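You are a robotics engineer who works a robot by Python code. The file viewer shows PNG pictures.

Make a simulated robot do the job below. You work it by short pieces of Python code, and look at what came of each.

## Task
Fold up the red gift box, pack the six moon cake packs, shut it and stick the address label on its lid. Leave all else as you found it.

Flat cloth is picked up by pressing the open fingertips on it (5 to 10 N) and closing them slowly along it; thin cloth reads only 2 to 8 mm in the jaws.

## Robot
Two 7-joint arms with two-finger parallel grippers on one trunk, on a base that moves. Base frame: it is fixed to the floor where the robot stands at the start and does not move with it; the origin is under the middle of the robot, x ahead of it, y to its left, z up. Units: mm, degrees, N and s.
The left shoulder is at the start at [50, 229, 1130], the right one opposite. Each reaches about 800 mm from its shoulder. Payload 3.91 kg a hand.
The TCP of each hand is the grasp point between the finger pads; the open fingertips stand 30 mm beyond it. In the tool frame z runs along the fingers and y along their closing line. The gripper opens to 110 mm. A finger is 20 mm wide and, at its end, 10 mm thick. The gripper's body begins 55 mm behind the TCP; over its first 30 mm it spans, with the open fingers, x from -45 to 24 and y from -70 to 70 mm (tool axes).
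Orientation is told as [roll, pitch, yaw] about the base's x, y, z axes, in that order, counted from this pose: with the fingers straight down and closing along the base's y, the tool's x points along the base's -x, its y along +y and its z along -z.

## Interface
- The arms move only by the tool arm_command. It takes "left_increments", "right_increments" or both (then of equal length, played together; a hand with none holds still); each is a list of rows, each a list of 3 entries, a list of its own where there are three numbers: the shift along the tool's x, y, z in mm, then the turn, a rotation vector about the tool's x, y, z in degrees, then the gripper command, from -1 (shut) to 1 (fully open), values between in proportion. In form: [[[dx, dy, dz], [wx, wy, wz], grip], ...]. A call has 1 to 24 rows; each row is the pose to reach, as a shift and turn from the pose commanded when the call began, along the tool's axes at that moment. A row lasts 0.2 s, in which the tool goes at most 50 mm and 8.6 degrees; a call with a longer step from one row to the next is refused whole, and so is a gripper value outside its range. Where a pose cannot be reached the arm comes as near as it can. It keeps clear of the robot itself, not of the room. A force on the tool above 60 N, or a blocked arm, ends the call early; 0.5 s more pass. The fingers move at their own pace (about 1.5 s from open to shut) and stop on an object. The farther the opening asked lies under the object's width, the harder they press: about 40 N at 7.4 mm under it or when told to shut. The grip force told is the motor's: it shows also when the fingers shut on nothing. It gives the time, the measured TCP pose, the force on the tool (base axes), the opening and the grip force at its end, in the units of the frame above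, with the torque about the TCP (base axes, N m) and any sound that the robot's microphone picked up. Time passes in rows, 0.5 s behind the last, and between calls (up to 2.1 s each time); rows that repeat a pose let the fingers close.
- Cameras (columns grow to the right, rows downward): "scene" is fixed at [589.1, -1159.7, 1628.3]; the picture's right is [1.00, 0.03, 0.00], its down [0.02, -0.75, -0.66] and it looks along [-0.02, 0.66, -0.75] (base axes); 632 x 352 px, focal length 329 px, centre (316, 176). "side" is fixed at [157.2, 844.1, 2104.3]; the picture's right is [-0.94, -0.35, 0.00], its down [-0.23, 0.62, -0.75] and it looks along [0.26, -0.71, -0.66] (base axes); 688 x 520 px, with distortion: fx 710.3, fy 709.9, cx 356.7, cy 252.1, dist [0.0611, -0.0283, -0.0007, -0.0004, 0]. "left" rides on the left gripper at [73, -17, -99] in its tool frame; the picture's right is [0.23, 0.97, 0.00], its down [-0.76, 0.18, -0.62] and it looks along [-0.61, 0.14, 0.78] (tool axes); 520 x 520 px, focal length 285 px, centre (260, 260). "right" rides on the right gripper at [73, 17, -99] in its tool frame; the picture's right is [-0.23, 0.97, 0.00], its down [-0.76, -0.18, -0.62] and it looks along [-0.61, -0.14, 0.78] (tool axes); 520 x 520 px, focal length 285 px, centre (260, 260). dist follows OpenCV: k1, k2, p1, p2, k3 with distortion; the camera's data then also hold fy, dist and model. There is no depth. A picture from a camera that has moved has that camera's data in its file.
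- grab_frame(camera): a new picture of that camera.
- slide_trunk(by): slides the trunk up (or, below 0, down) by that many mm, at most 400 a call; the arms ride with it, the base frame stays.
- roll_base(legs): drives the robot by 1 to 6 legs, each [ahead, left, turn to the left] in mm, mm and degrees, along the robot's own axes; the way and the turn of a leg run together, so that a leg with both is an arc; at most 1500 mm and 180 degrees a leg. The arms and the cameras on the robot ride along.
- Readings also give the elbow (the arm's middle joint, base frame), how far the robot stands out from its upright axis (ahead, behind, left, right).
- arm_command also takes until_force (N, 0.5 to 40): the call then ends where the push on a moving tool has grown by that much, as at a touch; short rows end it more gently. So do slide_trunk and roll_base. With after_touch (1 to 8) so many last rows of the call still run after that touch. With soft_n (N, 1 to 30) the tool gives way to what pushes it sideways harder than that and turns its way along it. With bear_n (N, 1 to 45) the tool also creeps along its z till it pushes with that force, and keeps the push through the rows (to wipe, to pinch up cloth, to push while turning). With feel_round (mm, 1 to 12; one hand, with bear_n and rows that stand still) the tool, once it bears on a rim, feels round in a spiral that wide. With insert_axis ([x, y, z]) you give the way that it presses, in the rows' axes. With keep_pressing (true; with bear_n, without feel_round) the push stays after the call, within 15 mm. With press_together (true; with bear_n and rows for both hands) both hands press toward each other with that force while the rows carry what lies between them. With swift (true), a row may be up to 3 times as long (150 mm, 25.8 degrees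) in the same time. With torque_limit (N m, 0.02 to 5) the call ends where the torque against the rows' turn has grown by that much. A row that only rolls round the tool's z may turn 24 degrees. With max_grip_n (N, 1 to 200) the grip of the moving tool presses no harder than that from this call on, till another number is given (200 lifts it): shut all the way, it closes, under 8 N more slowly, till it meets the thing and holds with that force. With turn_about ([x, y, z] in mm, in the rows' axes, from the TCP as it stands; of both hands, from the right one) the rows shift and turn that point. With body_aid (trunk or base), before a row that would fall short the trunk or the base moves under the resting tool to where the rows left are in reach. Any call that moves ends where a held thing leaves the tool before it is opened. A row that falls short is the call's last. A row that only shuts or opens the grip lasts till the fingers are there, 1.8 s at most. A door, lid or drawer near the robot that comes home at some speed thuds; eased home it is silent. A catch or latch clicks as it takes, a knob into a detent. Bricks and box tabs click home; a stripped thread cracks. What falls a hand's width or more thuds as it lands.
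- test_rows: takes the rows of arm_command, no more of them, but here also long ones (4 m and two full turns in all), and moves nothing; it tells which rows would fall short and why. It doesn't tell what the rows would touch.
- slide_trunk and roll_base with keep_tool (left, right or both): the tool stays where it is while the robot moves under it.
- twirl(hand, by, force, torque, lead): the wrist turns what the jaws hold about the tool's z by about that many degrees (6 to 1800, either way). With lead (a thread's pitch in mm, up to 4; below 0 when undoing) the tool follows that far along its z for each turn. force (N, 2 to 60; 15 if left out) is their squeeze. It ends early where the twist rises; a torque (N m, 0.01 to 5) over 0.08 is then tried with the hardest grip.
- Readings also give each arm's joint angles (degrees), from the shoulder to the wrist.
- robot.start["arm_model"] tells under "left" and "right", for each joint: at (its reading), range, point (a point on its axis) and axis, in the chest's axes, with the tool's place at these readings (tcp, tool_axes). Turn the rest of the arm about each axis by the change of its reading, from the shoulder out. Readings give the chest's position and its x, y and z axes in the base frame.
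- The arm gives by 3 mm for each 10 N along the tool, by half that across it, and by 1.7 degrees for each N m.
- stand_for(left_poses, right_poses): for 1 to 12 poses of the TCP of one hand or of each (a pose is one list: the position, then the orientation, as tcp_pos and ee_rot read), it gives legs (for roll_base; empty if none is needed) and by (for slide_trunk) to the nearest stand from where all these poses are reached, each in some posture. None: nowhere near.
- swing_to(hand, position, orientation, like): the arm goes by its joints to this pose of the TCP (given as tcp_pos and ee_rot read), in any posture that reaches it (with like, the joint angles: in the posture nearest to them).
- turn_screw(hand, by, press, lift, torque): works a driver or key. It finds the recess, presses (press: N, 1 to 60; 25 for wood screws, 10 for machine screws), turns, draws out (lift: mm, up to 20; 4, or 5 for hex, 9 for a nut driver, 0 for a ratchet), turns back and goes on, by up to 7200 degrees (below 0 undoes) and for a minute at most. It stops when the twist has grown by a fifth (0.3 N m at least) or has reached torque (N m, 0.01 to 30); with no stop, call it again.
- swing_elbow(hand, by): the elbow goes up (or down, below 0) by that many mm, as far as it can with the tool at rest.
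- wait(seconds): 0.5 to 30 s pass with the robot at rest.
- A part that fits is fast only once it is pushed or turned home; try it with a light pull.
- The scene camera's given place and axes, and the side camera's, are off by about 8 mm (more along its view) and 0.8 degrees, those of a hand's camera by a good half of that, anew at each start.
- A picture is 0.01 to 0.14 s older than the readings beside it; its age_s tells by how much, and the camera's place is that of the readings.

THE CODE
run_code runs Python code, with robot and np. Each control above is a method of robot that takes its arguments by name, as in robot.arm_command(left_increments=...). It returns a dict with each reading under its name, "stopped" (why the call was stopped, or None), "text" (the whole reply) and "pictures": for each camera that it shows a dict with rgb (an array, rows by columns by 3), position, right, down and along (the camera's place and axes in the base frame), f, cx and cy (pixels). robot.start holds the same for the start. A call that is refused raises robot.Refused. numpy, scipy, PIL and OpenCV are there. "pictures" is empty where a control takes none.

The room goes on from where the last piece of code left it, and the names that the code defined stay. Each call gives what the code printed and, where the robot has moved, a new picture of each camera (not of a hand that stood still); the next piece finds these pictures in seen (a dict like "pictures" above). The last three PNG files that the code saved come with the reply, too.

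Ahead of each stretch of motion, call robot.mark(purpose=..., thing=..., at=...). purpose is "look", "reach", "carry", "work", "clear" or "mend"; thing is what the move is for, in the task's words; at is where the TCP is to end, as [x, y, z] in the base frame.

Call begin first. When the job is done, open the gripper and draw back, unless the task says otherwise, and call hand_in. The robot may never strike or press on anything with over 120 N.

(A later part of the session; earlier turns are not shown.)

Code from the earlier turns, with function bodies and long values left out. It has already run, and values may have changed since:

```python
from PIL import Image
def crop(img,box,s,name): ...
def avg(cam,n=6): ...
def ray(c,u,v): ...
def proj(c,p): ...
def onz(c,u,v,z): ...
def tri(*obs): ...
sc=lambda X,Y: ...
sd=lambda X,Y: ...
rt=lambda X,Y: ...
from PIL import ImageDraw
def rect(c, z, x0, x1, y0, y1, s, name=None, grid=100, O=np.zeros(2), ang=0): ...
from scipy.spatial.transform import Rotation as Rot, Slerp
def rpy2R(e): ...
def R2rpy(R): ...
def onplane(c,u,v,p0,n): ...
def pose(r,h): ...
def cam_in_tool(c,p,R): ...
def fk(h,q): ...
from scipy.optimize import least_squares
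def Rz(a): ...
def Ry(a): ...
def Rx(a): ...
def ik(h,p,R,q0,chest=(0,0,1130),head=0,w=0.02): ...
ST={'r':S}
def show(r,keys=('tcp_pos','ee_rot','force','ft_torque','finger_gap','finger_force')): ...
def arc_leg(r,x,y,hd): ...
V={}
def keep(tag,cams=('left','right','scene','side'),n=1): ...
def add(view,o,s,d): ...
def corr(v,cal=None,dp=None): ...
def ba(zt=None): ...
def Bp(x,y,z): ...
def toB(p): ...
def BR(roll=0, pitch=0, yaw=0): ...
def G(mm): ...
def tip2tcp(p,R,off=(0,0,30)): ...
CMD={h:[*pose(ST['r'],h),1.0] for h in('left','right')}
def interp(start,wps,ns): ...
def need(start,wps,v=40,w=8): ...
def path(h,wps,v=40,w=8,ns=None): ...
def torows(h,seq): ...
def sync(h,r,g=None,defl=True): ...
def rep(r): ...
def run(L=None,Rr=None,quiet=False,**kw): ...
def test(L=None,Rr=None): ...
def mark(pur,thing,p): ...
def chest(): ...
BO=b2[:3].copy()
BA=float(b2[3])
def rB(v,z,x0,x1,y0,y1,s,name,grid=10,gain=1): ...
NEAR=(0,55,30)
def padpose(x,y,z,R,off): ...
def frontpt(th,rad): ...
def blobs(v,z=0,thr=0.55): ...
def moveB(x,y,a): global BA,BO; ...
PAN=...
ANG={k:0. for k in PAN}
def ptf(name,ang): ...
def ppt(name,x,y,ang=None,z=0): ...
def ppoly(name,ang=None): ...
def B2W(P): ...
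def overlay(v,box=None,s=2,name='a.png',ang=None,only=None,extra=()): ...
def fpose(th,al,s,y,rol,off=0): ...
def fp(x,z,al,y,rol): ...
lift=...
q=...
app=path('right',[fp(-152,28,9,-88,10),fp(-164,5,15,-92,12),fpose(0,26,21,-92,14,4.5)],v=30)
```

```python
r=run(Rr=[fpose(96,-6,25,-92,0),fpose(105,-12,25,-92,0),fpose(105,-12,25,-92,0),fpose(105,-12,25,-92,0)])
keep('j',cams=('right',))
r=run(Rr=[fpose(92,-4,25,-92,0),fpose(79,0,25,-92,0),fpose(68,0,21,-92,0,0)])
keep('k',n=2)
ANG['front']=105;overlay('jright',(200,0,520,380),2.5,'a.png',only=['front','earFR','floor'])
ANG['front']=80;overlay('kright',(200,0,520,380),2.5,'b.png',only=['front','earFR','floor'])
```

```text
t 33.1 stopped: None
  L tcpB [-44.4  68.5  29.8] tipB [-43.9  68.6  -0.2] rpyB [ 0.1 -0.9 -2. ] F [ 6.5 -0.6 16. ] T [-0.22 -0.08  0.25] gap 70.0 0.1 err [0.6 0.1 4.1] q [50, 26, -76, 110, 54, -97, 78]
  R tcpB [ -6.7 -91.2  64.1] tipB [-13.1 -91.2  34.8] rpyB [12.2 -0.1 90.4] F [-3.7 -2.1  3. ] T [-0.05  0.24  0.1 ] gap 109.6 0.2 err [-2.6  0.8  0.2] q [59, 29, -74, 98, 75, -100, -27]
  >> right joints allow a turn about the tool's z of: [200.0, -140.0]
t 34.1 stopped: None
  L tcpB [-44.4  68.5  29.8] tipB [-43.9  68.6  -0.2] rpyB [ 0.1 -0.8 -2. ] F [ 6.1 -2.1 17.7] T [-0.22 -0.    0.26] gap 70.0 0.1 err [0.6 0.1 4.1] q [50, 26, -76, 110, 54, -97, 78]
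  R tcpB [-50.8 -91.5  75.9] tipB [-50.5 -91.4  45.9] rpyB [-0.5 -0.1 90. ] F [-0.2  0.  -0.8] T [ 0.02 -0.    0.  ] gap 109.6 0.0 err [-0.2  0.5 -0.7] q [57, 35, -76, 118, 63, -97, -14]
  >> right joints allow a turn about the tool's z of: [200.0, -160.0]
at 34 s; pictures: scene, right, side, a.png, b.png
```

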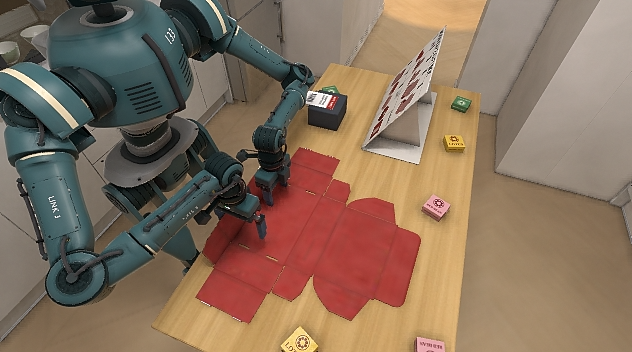

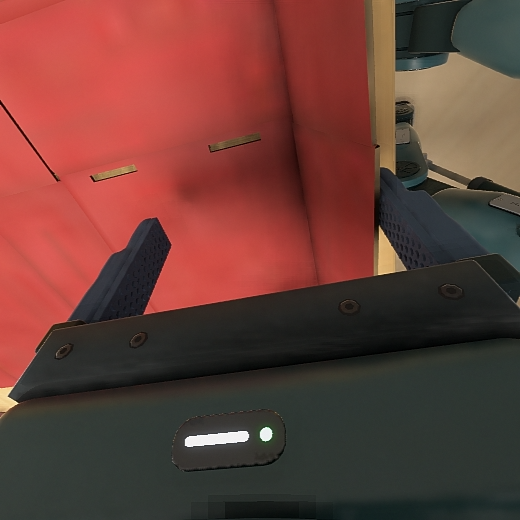

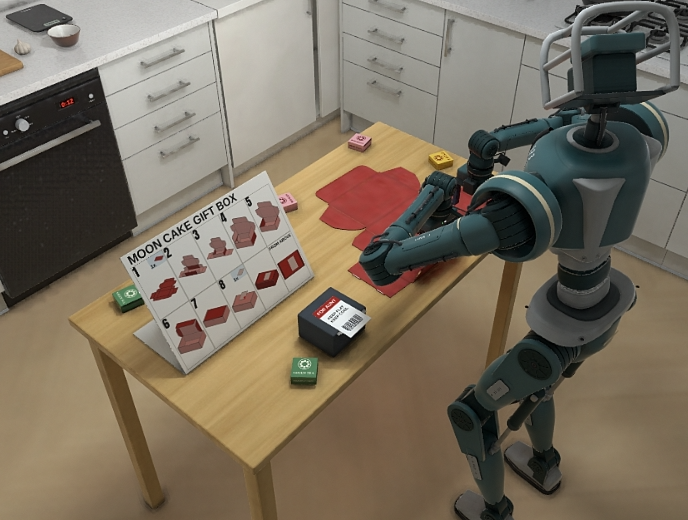

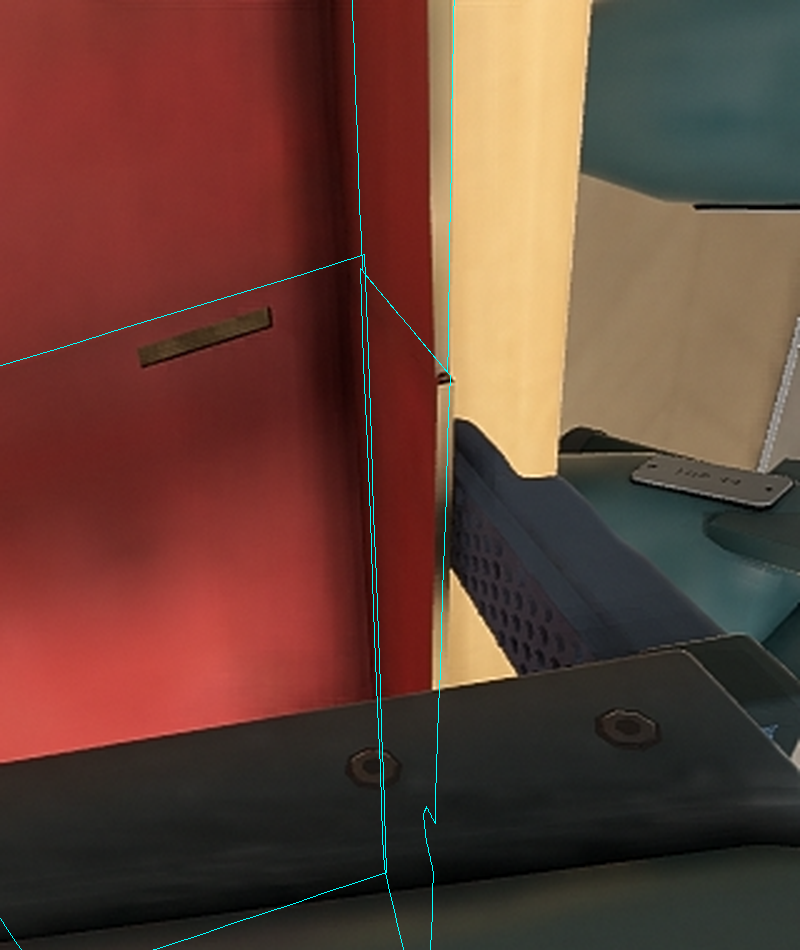

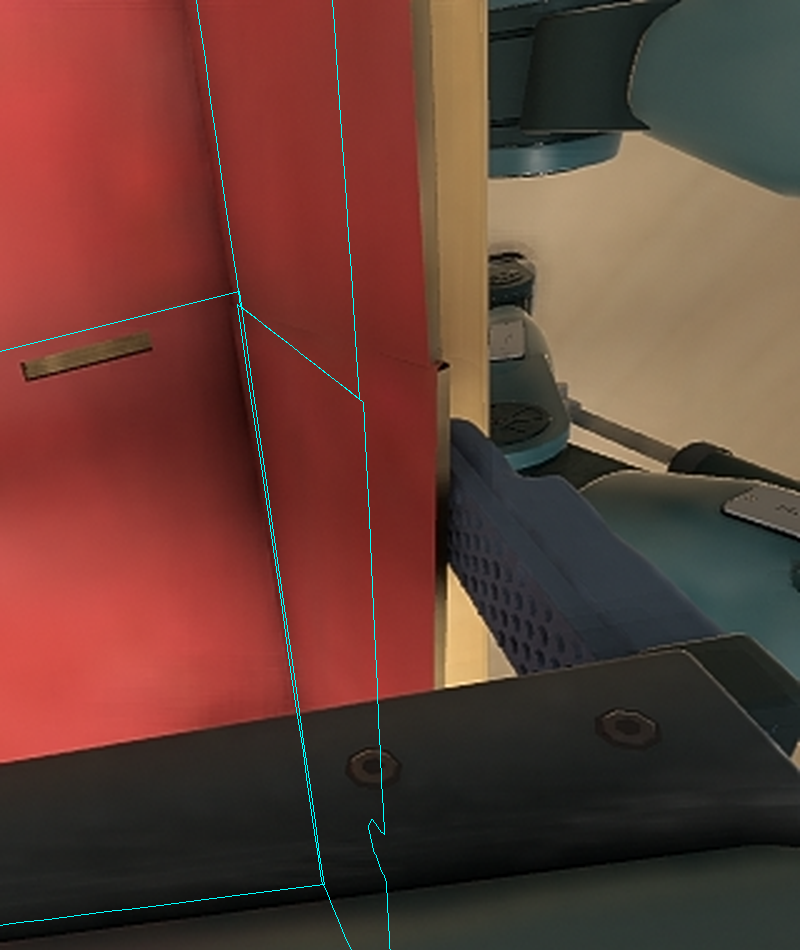

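```python
r=robot.wait(seconds=0.8);rep(r)
RL=BR()
mark('reach','red gift box: hold its floor down',Bp(4,44,30))
r=run(L=path('left',[(Bp(-42,68,42),RL,G(75)),(Bp(-18,55,46),RL,G(95)),(Bp(4,44,40),RL,G(110)),(Bp(4,44,33),RL,G(110))],ns=[1,1,2,1]),quiet=True)
r=run(L=[(Bp(4,44,33),RL,G(110))]*2,bear_n=22,keep_pressing=True)
def ftip(th,rad,al,y=-92):
    x,z=frontpt(th,rad); return fp(x-0.8,z+0.5,al,y,0)
over=[ftip(82,52,0),ftip(96,55,-2),ftip(108,56,-4),ftip(118,56,-5),ftip(128,56,-6),ftip(128,56,-6)]
test(Rr=over)
mark('work','red gift box: crease the front wall',over[-1][0])
r=run(Rr=over);keep('l',cams=('right','left'))
r=run(Rr=[ftip(114,58,-4),ftip(98,58,-2),ftip(84,60,0),ftip(72,62,0)]);keep('m',n=2)
ANG['front']=128;overlay('lright',(100,0,520,380),2.2,'a.png',only=['front','earFR','floor'])
ANG['front']=88;overlay('mright',(100,0,520,380),2.2,'b.png',only=['front','earFR','floor'])
```

```text
t 34.9 stopped: None
  L tcpB [-44.4  68.5  29.8] tipB [-43.9  68.6  -0.2] rpyB [ 0.1 -0.8 -2. ] F [ 5.2 -1.2 17.1] T [-0.22 -0.    0.27] gap 70.0 0.0 err [0.6 0.1 4.1] q [50, 26, -76, 110, 54, -97, 78]
  R tcpB [-50.9 -91.5  75.7] tipB [-50.7 -91.5  45.7] rpyB [-0.3 -0.1 90.1] F [-1.2  1.6 -0.8] T [-0.01  0.02 -0.02] gap 109.6 0.1 err [-0.3  0.5 -0.9] q [57, 35, -76, 118, 63, -97, -14]
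t 37.0 stopped: None
  L tcpB [ 2.6 45.1 29.1] tipB [ 2.5 45.1 -0.9] rpyB [ 0.   0.2 -0.1] F [-3.   3.6 23. ] T [-0.16  0.04  0.  ] gap 109.8 0.0 err [-0.4  0.5  6.9] q [53, 19, -74, 97, 56, -96, 73]
  R tcpB [-51.5 -91.2  76.1] tipB [-51.3 -91.2  46.1] rpyB [-0.3 -0.1 90.1] F [-0.2  0.8  0.6] T [-0.   -0.02  0.02] gap 109.6 0.1 err [-0.8  0.8 -0.5] q [57, 35, -76, 118, 63, -97, -14]
  >> left joints allow a turn about the tool's z of: [250.0, -120.0]
every row is in reach
t 38.4 stopped: None
  L tcpB [ 2.5 45.  29.1] tipB [ 2.4 45.  -0.9] rpyB [ 0.   0.2 -0.1] F [-1.1  3.2 22.4] T [-0.22  0.06 -0.02] gap 109.8 0.1 err [-0.5  0.5  6.9] q [53, 19, -74, 97, 56, -96, 73]
  R tcpB [ 11.7 -91.   69.9] tipB [  8.4 -91.2  40.1] rpyB [ 6.2  0.2 90.4] F [-3.9 -1.3  4. ] T [0.   0.33 0.1 ] gap 109.6 0.0 err [-1.9  1.   1.9] q [60, 29, -74, 99, 70, -98, -27]
  >> right joints allow a turn about the tool's z of: [150.0, -150.0]
t 40.4 stopped: None
  L tcpB [ 2.6 45.  29.1] tipB [ 2.5 45.  -0.9] rpyB [ 0.   0.2 -0.1] F [-2.1  3.6 23.8] T [-0.2   0.08  0.01] gap 109.8 0.0 err [-0.4  0.4  6.9] q [53, 19, -74, 97, 56, -96, 73]
  R tcpB [-44.4 -90.5  88.1] tipB [-44.4 -90.7  58.1] rpyB [ 0.   0.3 90.2] F [-1.5 -0.6  1.1] T [-0.    0.09  0.03] gap 109.6 0.0 err [-1.4  1.5 -0.6] q [58, 34, -74, 117, 65, -99, -15]
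  >> right joints allow a turn about the tool's z of: [190.0, -160.0]
at 40 s; pictures: scene, right, left, side, a.png, b.png
```

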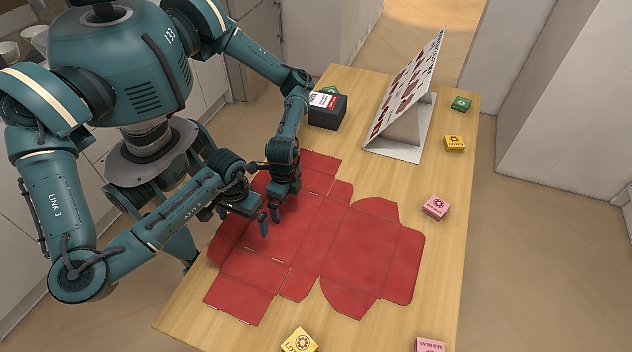

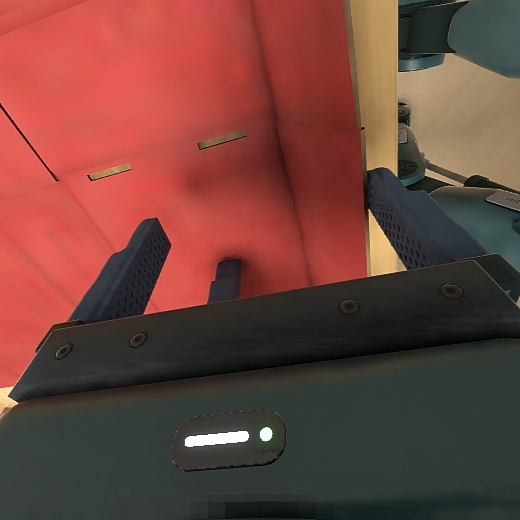

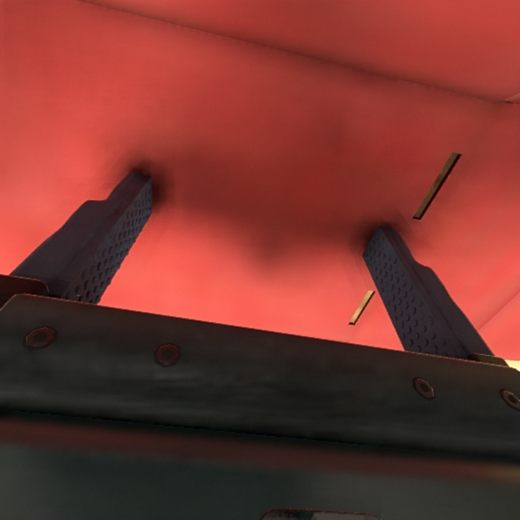

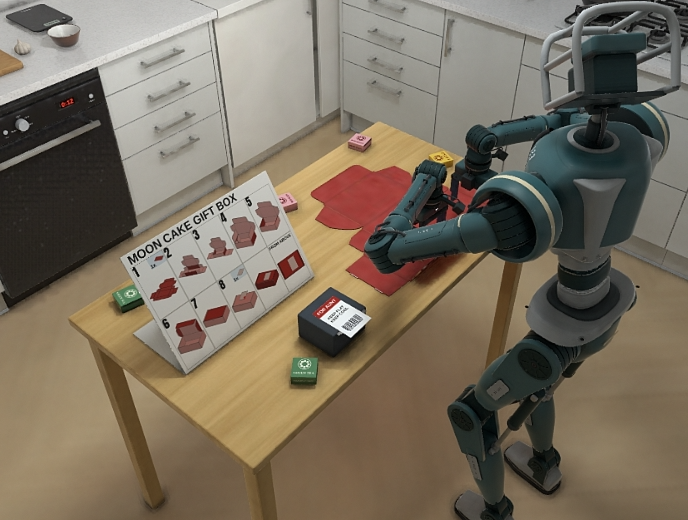

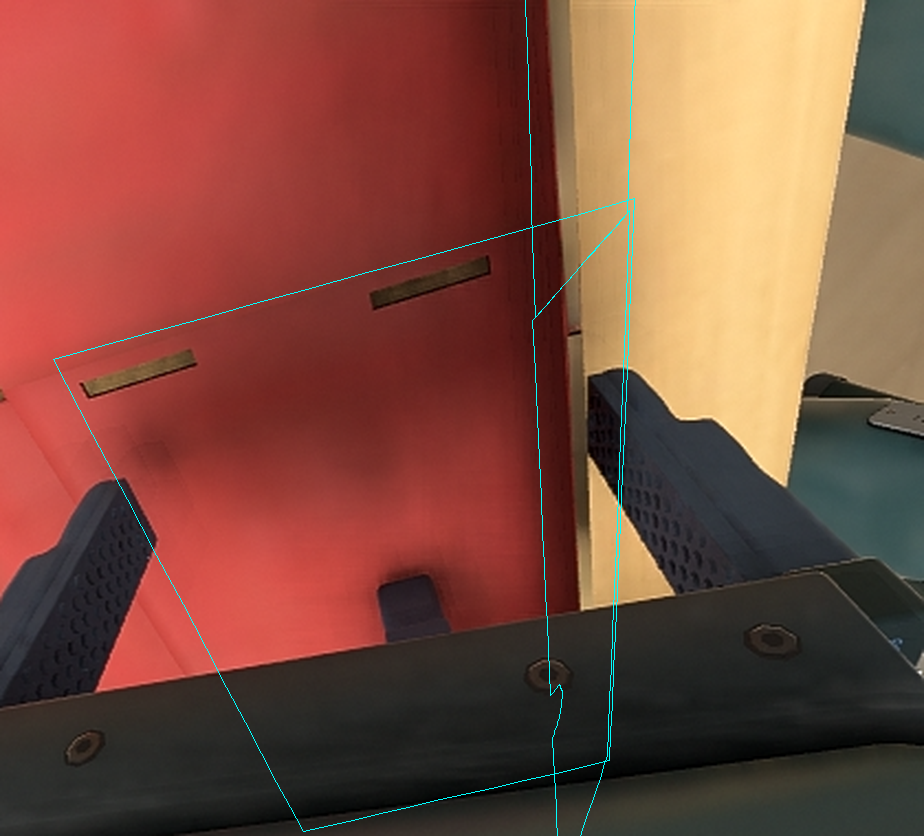

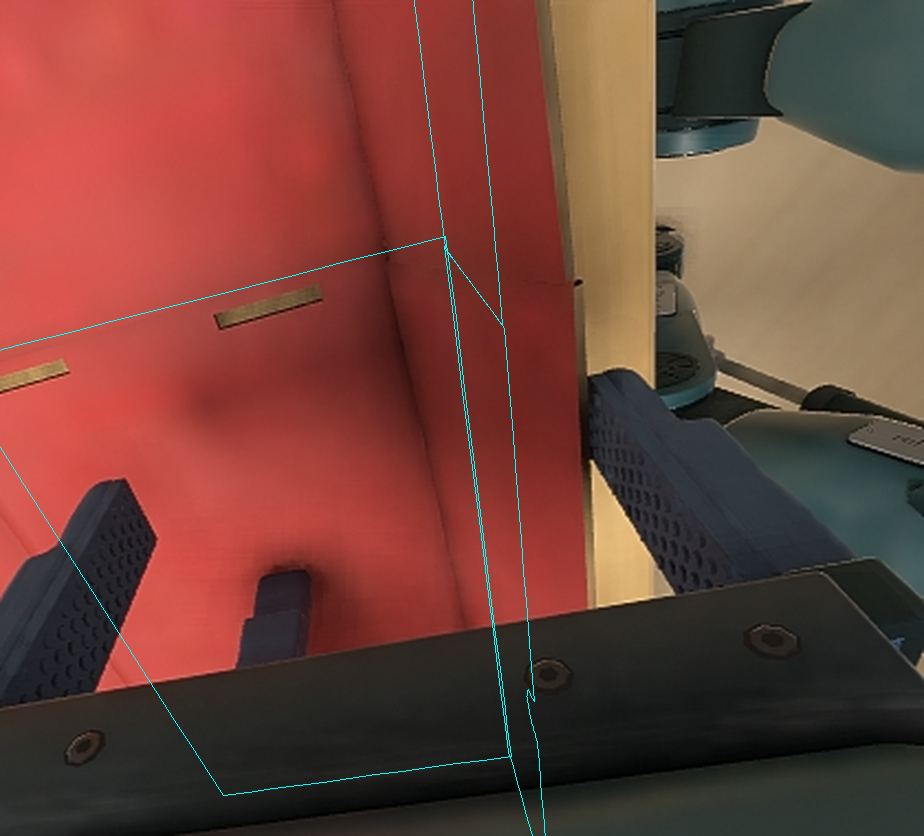

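```python
def vcorr(v):
    v=V[v] if isinstance(v,str) else v
    return corr(v)
def fit(obs,free=(),pose_free=True,ang=None,apply=False,sig=None):
    # obs: (view,panel,x,y,u,v)
    ang=dict(ANG if ang is None else ang); views=sorted({o[0] for o in obs}); hv=[v for v in views if 'tool' in V[v]]
    def un(x):
        a=dict(ang)
        for i,k in enumerate(free):
            for kk in (k if isinstance(k,tuple) else (k,)): a[kk]=x[3+i]
        return a
    def f(x):
        a=un(x);res=[];dp=dict(zip(hv,x[3+len(free):].reshape(-1,3)));cv={v:corr(V[v],None,dp.get(v)) for v in views}
        for vn,pn,px,py,u,v in obs:
            p=Rz(x[2])@ppt(pn,px,py,a)+[x[0],x[1],0]; res+=list((proj(cv[vn],B2W(p))[0]-[u,v])/(1.0 if vn in hv else 0.5))
        for v in hv: res+=list(dp[v]/1.2)
        res+=list(x[:3]/(100 if pose_free else 0.02))
        return np.array(res)
    x0=np.r_[0,0,0,[ang[k[0] if isinstance(k,tuple) else k] for k in free],np.zeros(3*len(hv))]
    s=least_squares(f,x0,loss='soft_l1');sd=np.sqrt(np.diag(np.linalg.pinv(s.jac.T@s.jac)))
    print('pose',s.x[:3].round(1),'sd',sd[:3].round(1),{str(k):(round(float(s.x[3+i]),1),round(float(sd[3+i]),1)) for i,k in enumerate(free)},'res',np.abs(s.fun[:2*len(obs)]).reshape(-1,2).max(1).round(1))
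    if apply:
        ANG.update(un(s.x))
        if pose_free: moveB(*s.x[:3])
    return s.x
def ob(view,o,s,lst): return [(view,pn,x,y,o[0]+X/s,o[1]+Y/s) for pn,x,y,X,Y in lst]
crop(V['mscene']['rgb'],(180,130,440,340),4.5,'a.png')
crop(V['mright']['rgb'],(0,0,420,320),3,'b.png')
```

```text
at 40 s; pictures: a.png, b.png
```

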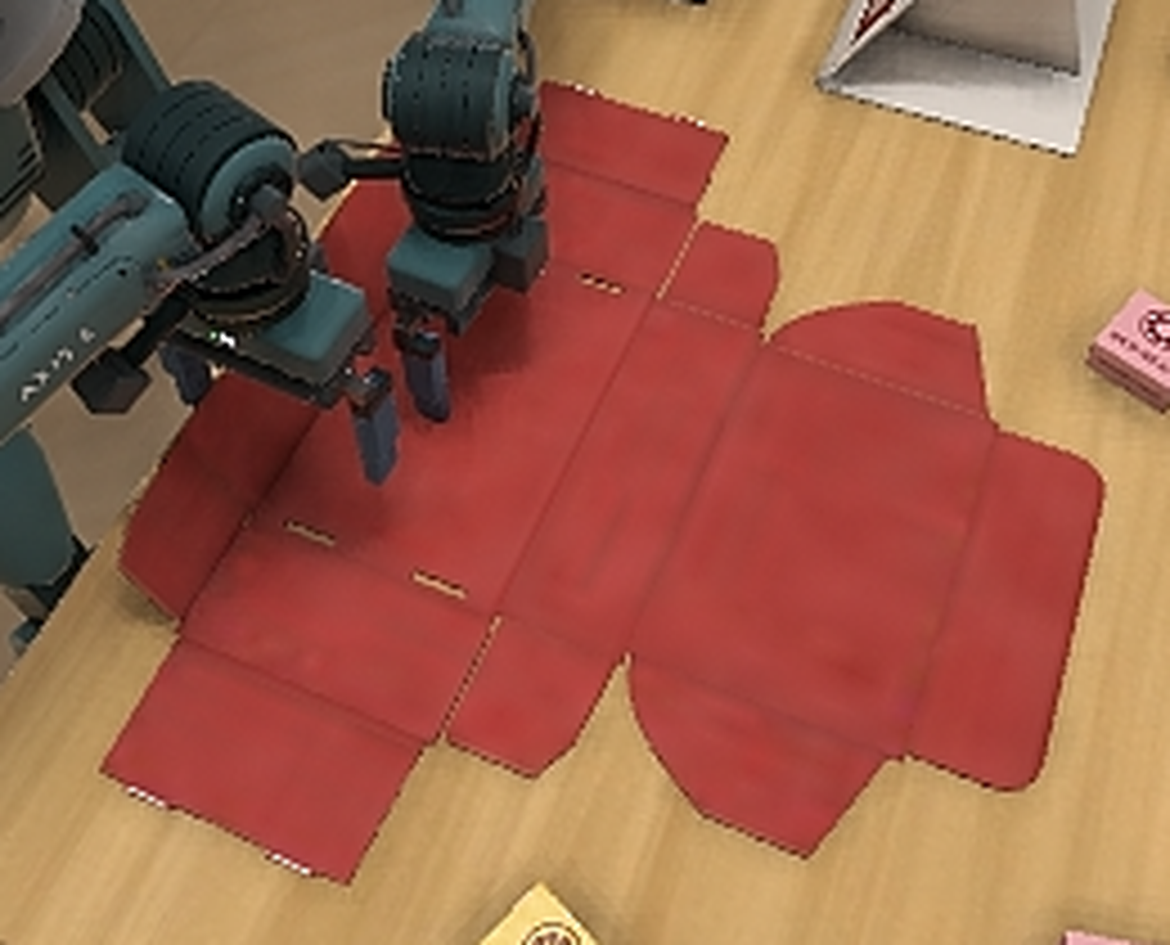

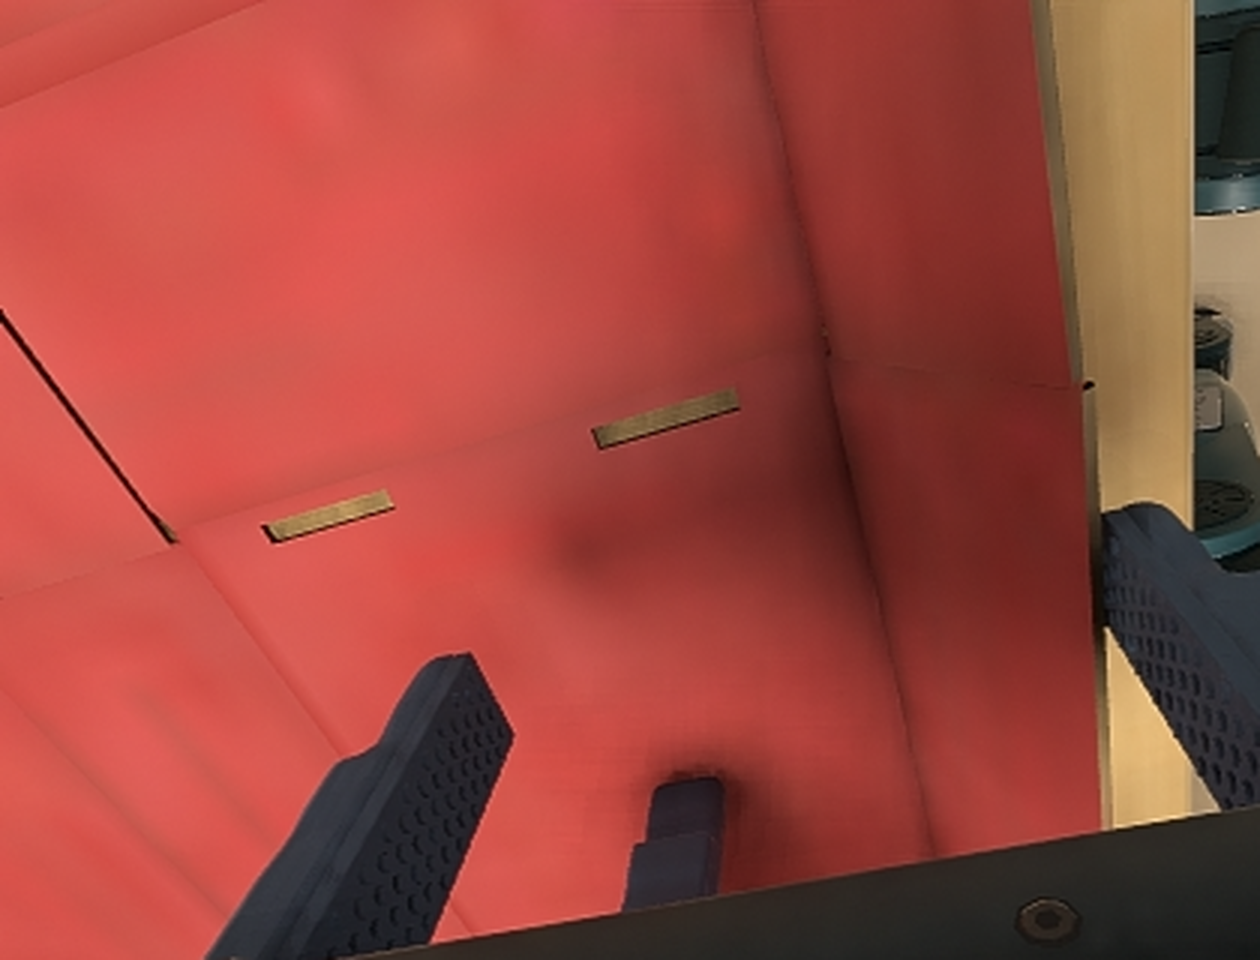

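```python
o1=ob('mscene',(180,130),4.5,[('inR',-72.7,-276.3,101,771),('inR',72.7,-276.3,350,885),('earBR',135.4,-194,537,778),('dustR',277.4,-176.5,808,857),('dustL',277.4,176.5,976,326),('inL',72.7,276.3,729,134),('floor',-41.6,-116.6,310,533),('floor',41.6,-116.6,440,585),('floor',41.6,116.6,601,283)])
o1+=ob('mright',(0,0),3,[('floor',-41.6,-116.6,666,419),('floor',41.6,-116.6,328,517),('front',-151.7,-120,1083,392)])
ANG['front']=60
fit(o1,free=['front'],apply=True)
o2=ob('lright',(100,0),2.2,[('floor',-41.6,-116.6,431,283),('floor',41.6,-116.6,138,374),('front',-151.7,-120,567,338)])
fit(o2,free=['front'],pose_free=False,ang=dict(ANG,front=110))
p,R=pose(ST['r'],'right');print('pad',toB(p+R@np.array(NEAR)).round(1),'left',toB(pose(ST['r'],'left')[0]).round(1))
r=robot.wait(seconds=2);rep(r)
```

```text
pose [12.4  1.4  2.3] sd [0.5 0.5 0.1] {'front': (62.4, 0.8)} res [0.5 0.7 1.1 0.7 0.5 0.2 0.4 0.  0.4 0.3 0.9 0.8]
box [ 478.7 -650.5  853. ] -20.57
pose [ 0.  0. -0.] sd [0. 0. 0.] {'front': (110.3, 0.5)} res [0.3 1.3 0.8]
pad [-115.4  -87.6   58.1] left [-8.  43.9 29.1]
t 42.4 stopped: None
  L tcpB [-8.  43.9 29.1] tipB [-8.1 43.9 -0.9] rpyB [-0.   0.2 -2.4] F [-2.2  4.1 23.1] T [-0.18  0.05 -0.01] gap 109.8 0.2 err [-0.4  0.5  6.9] q [53, 19, -74, 97, 56, -96, 73]
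  R tcpB [-60.4 -89.7  87.9] tipB [-60.4 -89.9  57.9] rpyB [ 0.   0.3 87.9] F [-0.6  1.  -0.1] T [ 0.02  0.03 -0.02] gap 109.6 0.1 err [-1.3  1.4 -0.8] q [58, 34, -74, 117, 65, -99, -15]
at 42 s; pictures: scene, side
```

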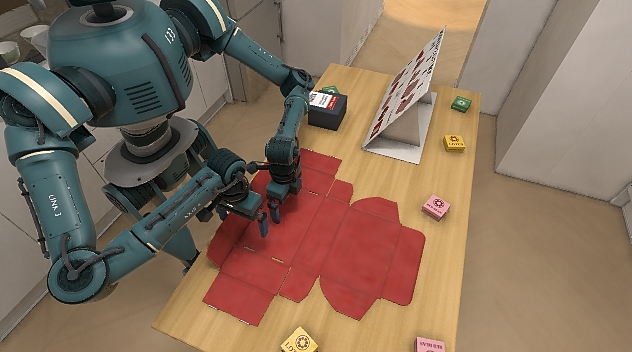

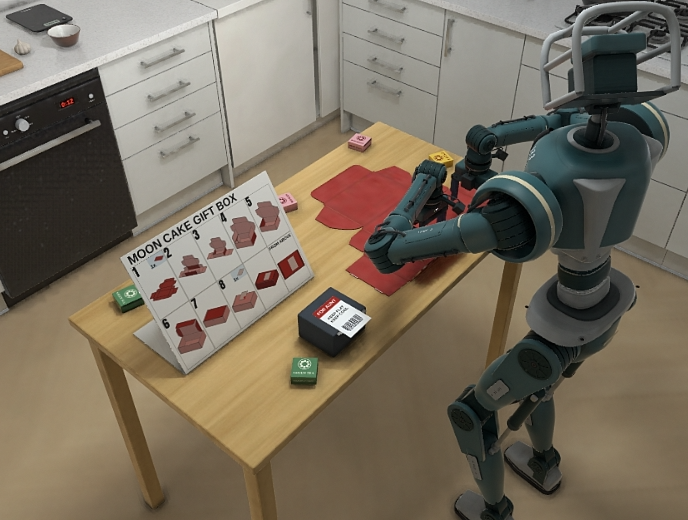

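```python
RL=BR()
mark('reach','red gift box: hold its floor down',Bp(16,44,30))
sync('left',ST['r'])
hold=(CMD['left'][0],CMD['left'][1],1)
Ls=[hold]*2+interp(hold,[(Bp(-6,44,40),RL,1),(Bp(14,44,41),RL,1),(Bp(16,44,33),RL,1)],[1,1,1])
r=run(L=Ls,Rr=[fp(-128,48,0,-90,0),fp(-142,34,0,-90,0)],quiet=True)
r=run(L=[(Bp(16,44,33),RL,1)]*2,bear_n=22,keep_pressing=True)
keep('n',n=2)
ANG['front']=48
overlay('nright',(0,0,420,320),3,'a.png',only=['front','earFR','floor'])
```

```text
t 45.3 stopped: None
  L tcpB [14.3 44.6 29.1] tipB [14.2 44.7 -0.9] rpyB [ 0.1  0.2 -0.5] F [-2.8  3.8 21.9] T [-0.09  0.03  0.01] gap 109.5 0.1 err [-0.4  0.6  6.6] q [54, 18, -73, 92, 56, -95, 71]
  R tcpB [-87.7 -88.9  62.9] tipB [-87.6 -88.9  32.9] rpyB [-0.1  0.  90.2] F [1.7 0.5 0.5] T [-0.01  0.01  0.  ] gap 109.6 0.0 err [-0.7  1.1 -1.1] q [54, 36, -77, 121, 61, -96, -14]
  >> left joints allow a turn about the tool's z of: [250.0, -130.0]
at 45 s; pictures: scene, right, left, side, a.png
```

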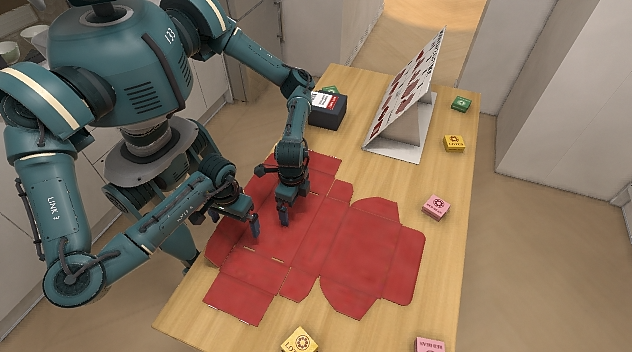

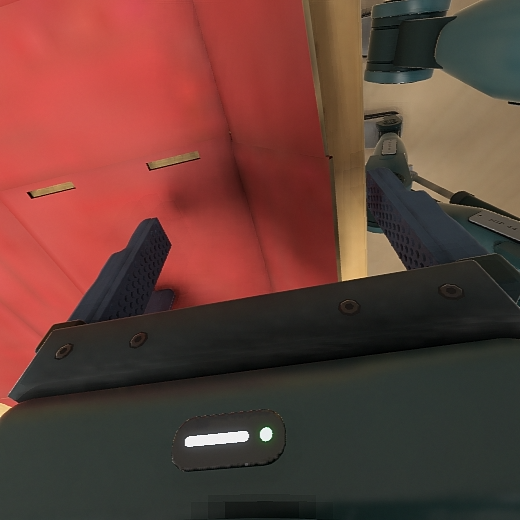

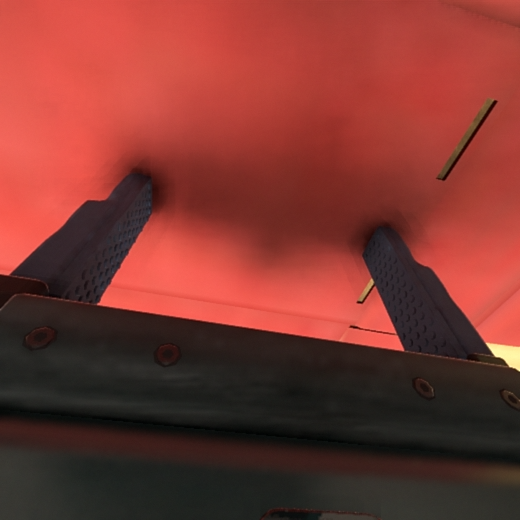

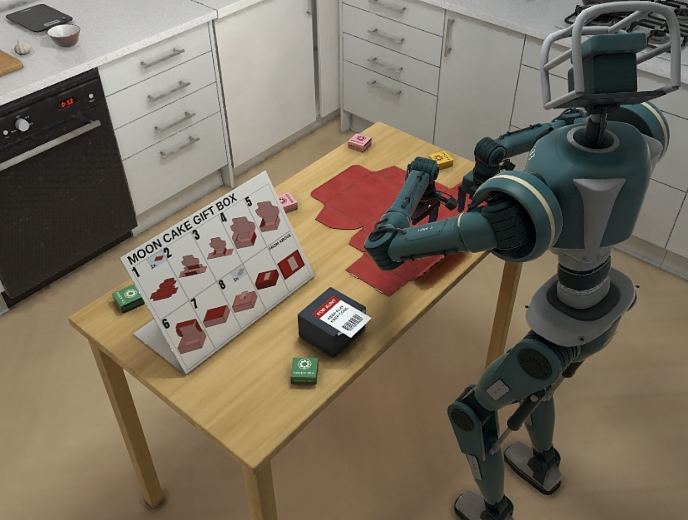

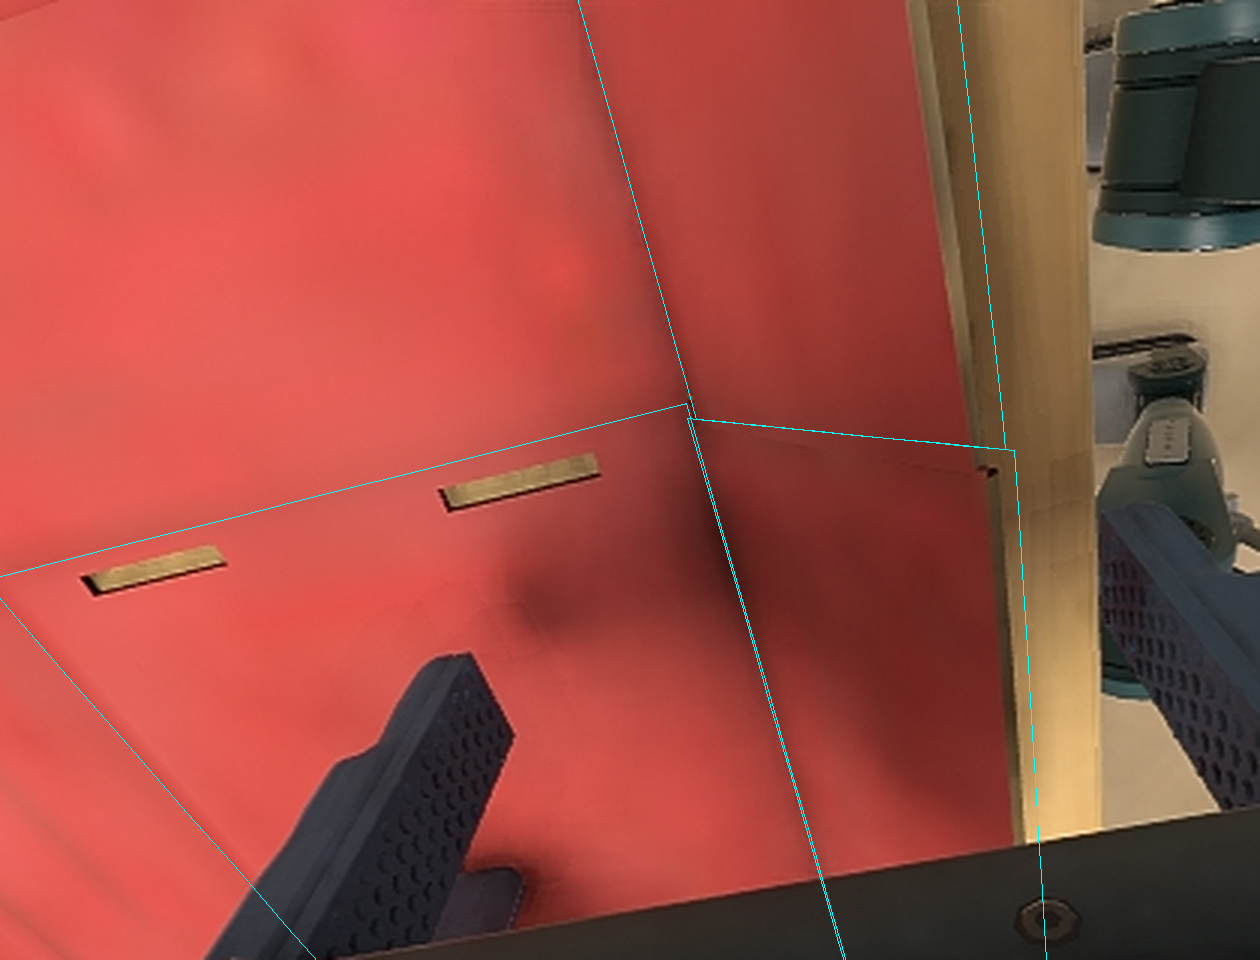

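```python
o2=ob('nright',(0,0),3,[('floor',-41.6,-116.6,520,483),('floor',41.6,-116.6,154,571),('front',-151.7,-120,988,478)])
fit(o2,free=['front'],pose_free=False,ang=dict(ANG,front=52))
over=[ftip(46,60,2,-90),ftip(62,58,2,-90),ftip(80,56,0,-90),ftip(98,56,-1,-90),ftip(115,57,-2,-90),ftip(128,58,-2,-90),ftip(139,58,-2,-90),ftip(149,58,-2,-90),ftip(149,58,-2,-90)]
mark('work','red gift box: crease the front wall',over[-1][0])
r=run(Rr=over);keep('o',cams=('right','left'))
r=run(Rr=[ftip(132,58,-2,-90),ftip(112,58,-1,-90),ftip(92,58,0,-90),ftip(74,58,0,-90),ftip(60,60,0,-90)]);keep('p',n=2)
ANG['front']=147;overlay('oright',(100,0,520,380),2.2,'a.png',only=['front','earFR','floor'])
ANG['front']=85;overlay('pright',(100,0,520,380),2.2,'b.png',only=['front','earFR','floor'])
```

```text
pose [-0.  0. -0.] sd [0. 0. 0.] {'front': (53.0, 0.9)} res [0.4 0.8 0.9]
t 47.6 stopped: None
  L tcpB [14.2 44.6 29.1] tipB [14.1 44.6 -0.9] rpyB [ 0.1  0.1 -0.5] F [-0.4  2.6 21.9] T [-0.05  0.04  0.01] gap 109.5 0.0 err [-0.5  0.5  6.6] q [54, 18, -73, 92, 56, -95, 71]
  R tcpB [ 24.7 -89.8  60.3] tipB [ 23.  -89.9  30.3] rpyB [ 3.2  0.2 90.4] F [-7.5 -1.7  9. ] T [-0.04  0.66  0.06] gap 109.6 0.0 err [-2.2  0.2  2.6] q [61, 27, -75, 94, 68, -94, -32]
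  >> right joints allow a turn about the tool's z of: [140.0, -140.0]
t 49.8 stopped: None
  L tcpB [14.3 44.6 29.1] tipB [14.2 44.7 -0.9] rpyB [ 0.1  0.2 -0.5] F [-2.5  3.5 22. ] T [-0.09  0.04  0.08] gap 109.5 0.0 err [-0.4  0.6  6.6] q [54, 18, -73, 92, 56, -95, 71]
  R tcpB [-54.4 -90.5  79.4] tipB [-54.3 -90.6  49.4] rpyB [-0.2  0.3 90.5] F [-0.6  0.5 -0.1] T [-0.   -0.02 -0.01] gap 109.6 0.2 err [-0.6 -0.5 -2.3] q [58, 34, -75, 116, 65, -97, -18]
  >> right joints allow a turn about the tool's z of: [200.0, -160.0]
at 50 s; pictures: scene, right, side, a.png, b.png
```

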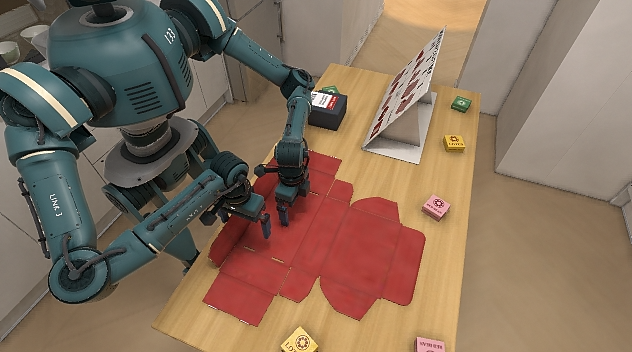

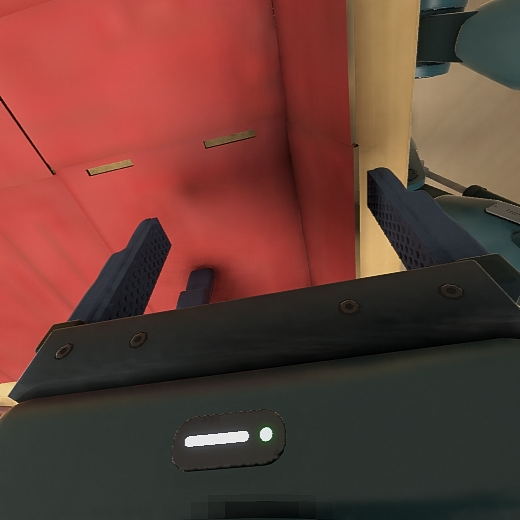

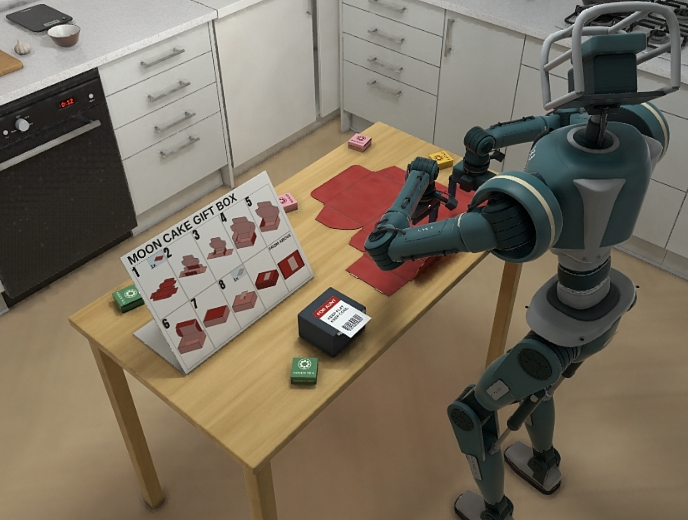

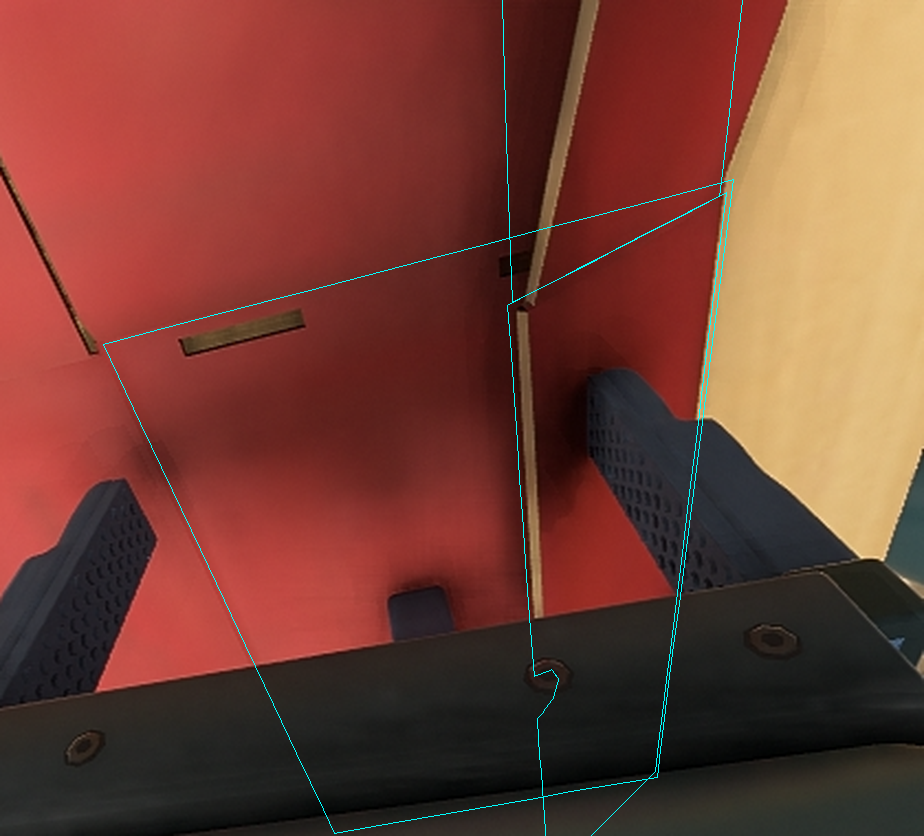

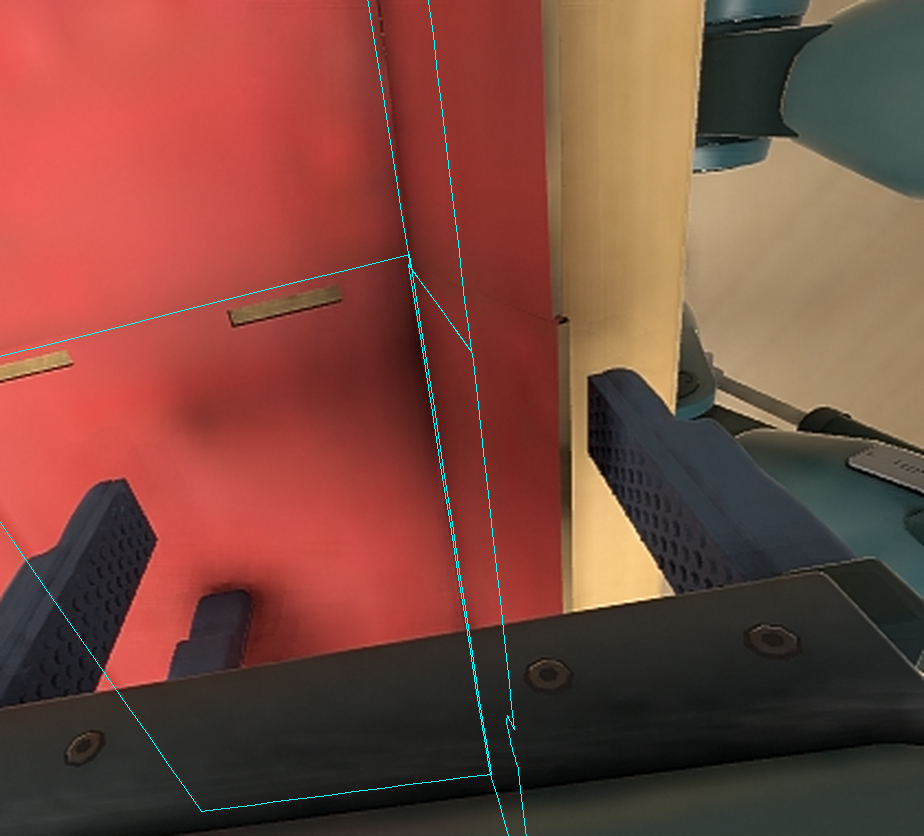

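```python
o2=ob('pright',(100,0),2.2,[('floor',-41.6,-116.6,285,306),('front',-151.7,-120,557,323)])
fit(o2,free=['front'],pose_free=False,ang=dict(ANG,front=68),apply=True)
def earF_seq(sg,wall=80,s_tip=34):
    u=np.array([-np.cos(np.radians(wall)),0,np.sin(np.radians(wall))]);n=np.array([u[2],0,-u[0]])
    out=[]
    def P(near,far,w,s=s_tip,rol=0):
        R=BR(yaw=-90*sg,pitch=wall-90,roll=-sg*rol)
        c=np.array([-78,120*sg,-0.75])+s*u+n*(near+far)/2+np.array([0,sg*w,0])
        return (tip2tcp(Bp(*c),R),R,G(far-near))
    pre=[P(-52,-40,48,86),P(-46,-42,50,58),P(-42,-40,50)]
    sweep=[P(-26,-22,50),P(-22,-8,50),P(-22,6,49),P(-22,19,44),P(-22,31,35),P(-22,41,21),P(-22,46,5),P(-18,47,-11),P(-12,44,-25),P(-6,36,-36),P(-2,26,-43),P(-1.5,16,-45),P(-1.5,8,-45)]
    return pre,sweep,P
pre,sweep,PF=earF_seq(-1)
p0,Ra,g=CMD['right']
first=[(p0+Rz(BA)@np.array([-8,-6,18]),Ra,G(96)),(p0+Rz(BA)@np.array([-16,-18,34]),Ra,G(82))]
app=interp(CMD['right'],first+pre,[1,1,4,2,1])
test(Rr=app+sweep)
q=ST['r']['right_joint angles']
for p,R,g in app+sweep:
    q,e,el=ik('right',p,R,q,**chest());print(toB(p+R[:,2]*30).round(0),round((g+1)*55),q,e)
```

```text
pose [ 0. -0.  0.] sd [0. 0. 0.] {'front': (72.6, 0.7)} res [0.1 0.2]
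right hand would fall short: row 6 (row 6: joint 4 at its end (1 is at the shoulder); short by 4.0 mm and 0.0 degrees; another posture of the arm reaches the last pose; with body_aid the robot looks for a place from which the rows are in reach)
[-62. -96.  70.] 96 [ 59.  36. -74. 119.  67. -99. -17.] 0.0
[ -70. -108.   86.] 82 [  60.   39.  -72.  122.   70. -101.  -17.] 0.0
[ -87. -123.   83.] 64 [ 58.  43. -72. 128.  67. -99. -15.] 0.0
[-104. -138.   81.] 47 [ 56.  48. -73. 134.  63. -98. -14.] 0.0
[-121. -153.   78.] 29 [ 54.  53. -73. 140.  60. -96. -14.] 0.0
[-138. -168.   76.] 12 [ 54.  59. -76. 144.  56. -92. -13.] 2.8
[-135. -169.   62.] 8 [ 52.  59. -77. 143.  53. -90. -14.] 0.0
[-131. -170.   49.] 4 [ 51.  59. -78. 141.  51. -89. -15.] 0.0
[-124. -170.   26.] 2 [ 49.  58. -80. 137.  47. -86. -16.] 0.0
[-108. -170.   29.] 4 [ 50.  57. -79. 135.  49. -86. -18.] 0.0
[ -99. -170.   30.] 14 [ 51.  56. -78. 133.  50. -86. -19.] 0.0
[ -92. -169.   31.] 28 [ 51.  55. -78. 132.  51. -86. -19.] 0.0
[ -85. -164.   32.] 41 [ 52.  54. -78. 131.  52. -87. -19.] 0.0
[ -79. -155.   34.] 53 [ 53.  51. -78. 130.  52. -88. -19.] 0.0
[ -75. -141.   34.] 63 [ 53.  48. -78. 128.  52. -89. -18.] 0.0
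[ -72. -125.   35.] 68 [ 54.  45. -78. 127.  51. -91. -16.] 0.0
[ -70. -109.   35.] 65 [ 54.  41. -79. 126.  51. -92. -14.] 0.0
[-68. -95.  36.] 56 [ 55.  38. -79. 125.  51. -93. -13.] 0.0
[-69. -84.  35.] 42 [ 55.  36. -80. 124.  51. -94. -12.] 0.0
[-72. -77.  35.] 28 [ 55.  35. -80. 124.  50. -95. -10.] 0.0
[-77. -75.  34.] 17 [ 54.  35. -81. 125.  50. -95. -10.] 0.0
[-81. -75.  33.] 10 [ 54.  35. -81. 126.  49. -95.  -9.] 0.0
at 50 s; pictures: scene, side
```

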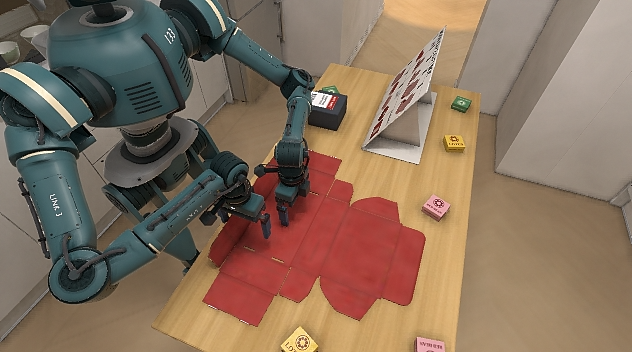

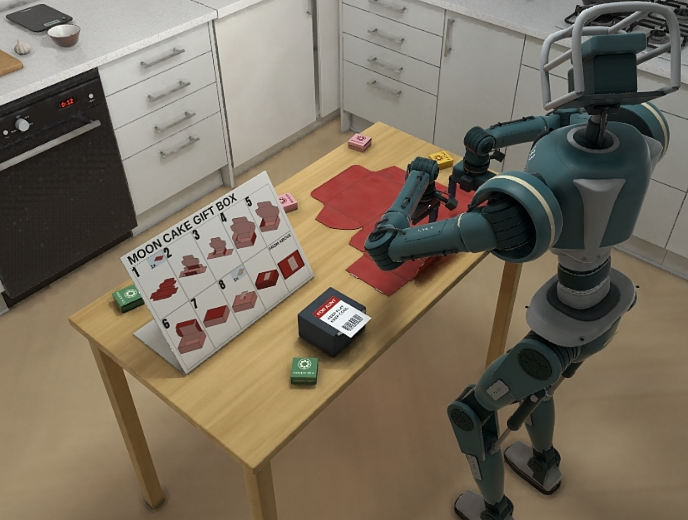

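```python
def fcen(x,y,z,pit,gap,sg=-1):
    R=BR(yaw=-90*sg,pitch=pit); return (tip2tcp(Bp(x,y,z),R),R,G(gap))
app=interp(CMD['right'],[fcen(-62,-97,70,0,90),fcen(-72,-108,84,0,70),fcen(-132,-168,80,-2,4),fcen(-130,-170,52,-7,2),PF(-40,-38,50)],[1,1,5,1,1])
test(Rr=app+sweep)
mark('reach','red gift box: right front ear',app[-1][0])
r=run(Rr=app,quiet=True)
keep('q',cams=('right','scene'))
overlay('qright',(0,0,520,380),2,'a.png',only=['front','earFR','floor'])
rep(r)
```

```text
every row is in reach
t 52.1 stopped: None
  L tcpB [14.3 44.6 29.1] tipB [14.2 44.7 -0.9] rpyB [ 0.1  0.2 -0.5] F [-1.8  2.5 23.5] T [-0.09  0.04  0.03] gap 109.5 0.1 err [-0.4  0.6  6.6] q [54, 18, -73, 92, 56, -95, 71]
  R tcpB [-126.9 -168.2   55.2] tipB [-121.6 -168.4   25.7] rpyB [-10.2   0.4  90.4] F [-0.4  0.2 -0.1] T [-0.03 -0.    0.01] gap 0.0 29.2 err [ 0.6  1.8 -0.3] q [46, 57, -78, 137, 47, -87, -17]
  >> right joints allow a turn about the tool's z of: [230.0, -180.0]
at 52 s; pictures: scene, right, side, a.png
```

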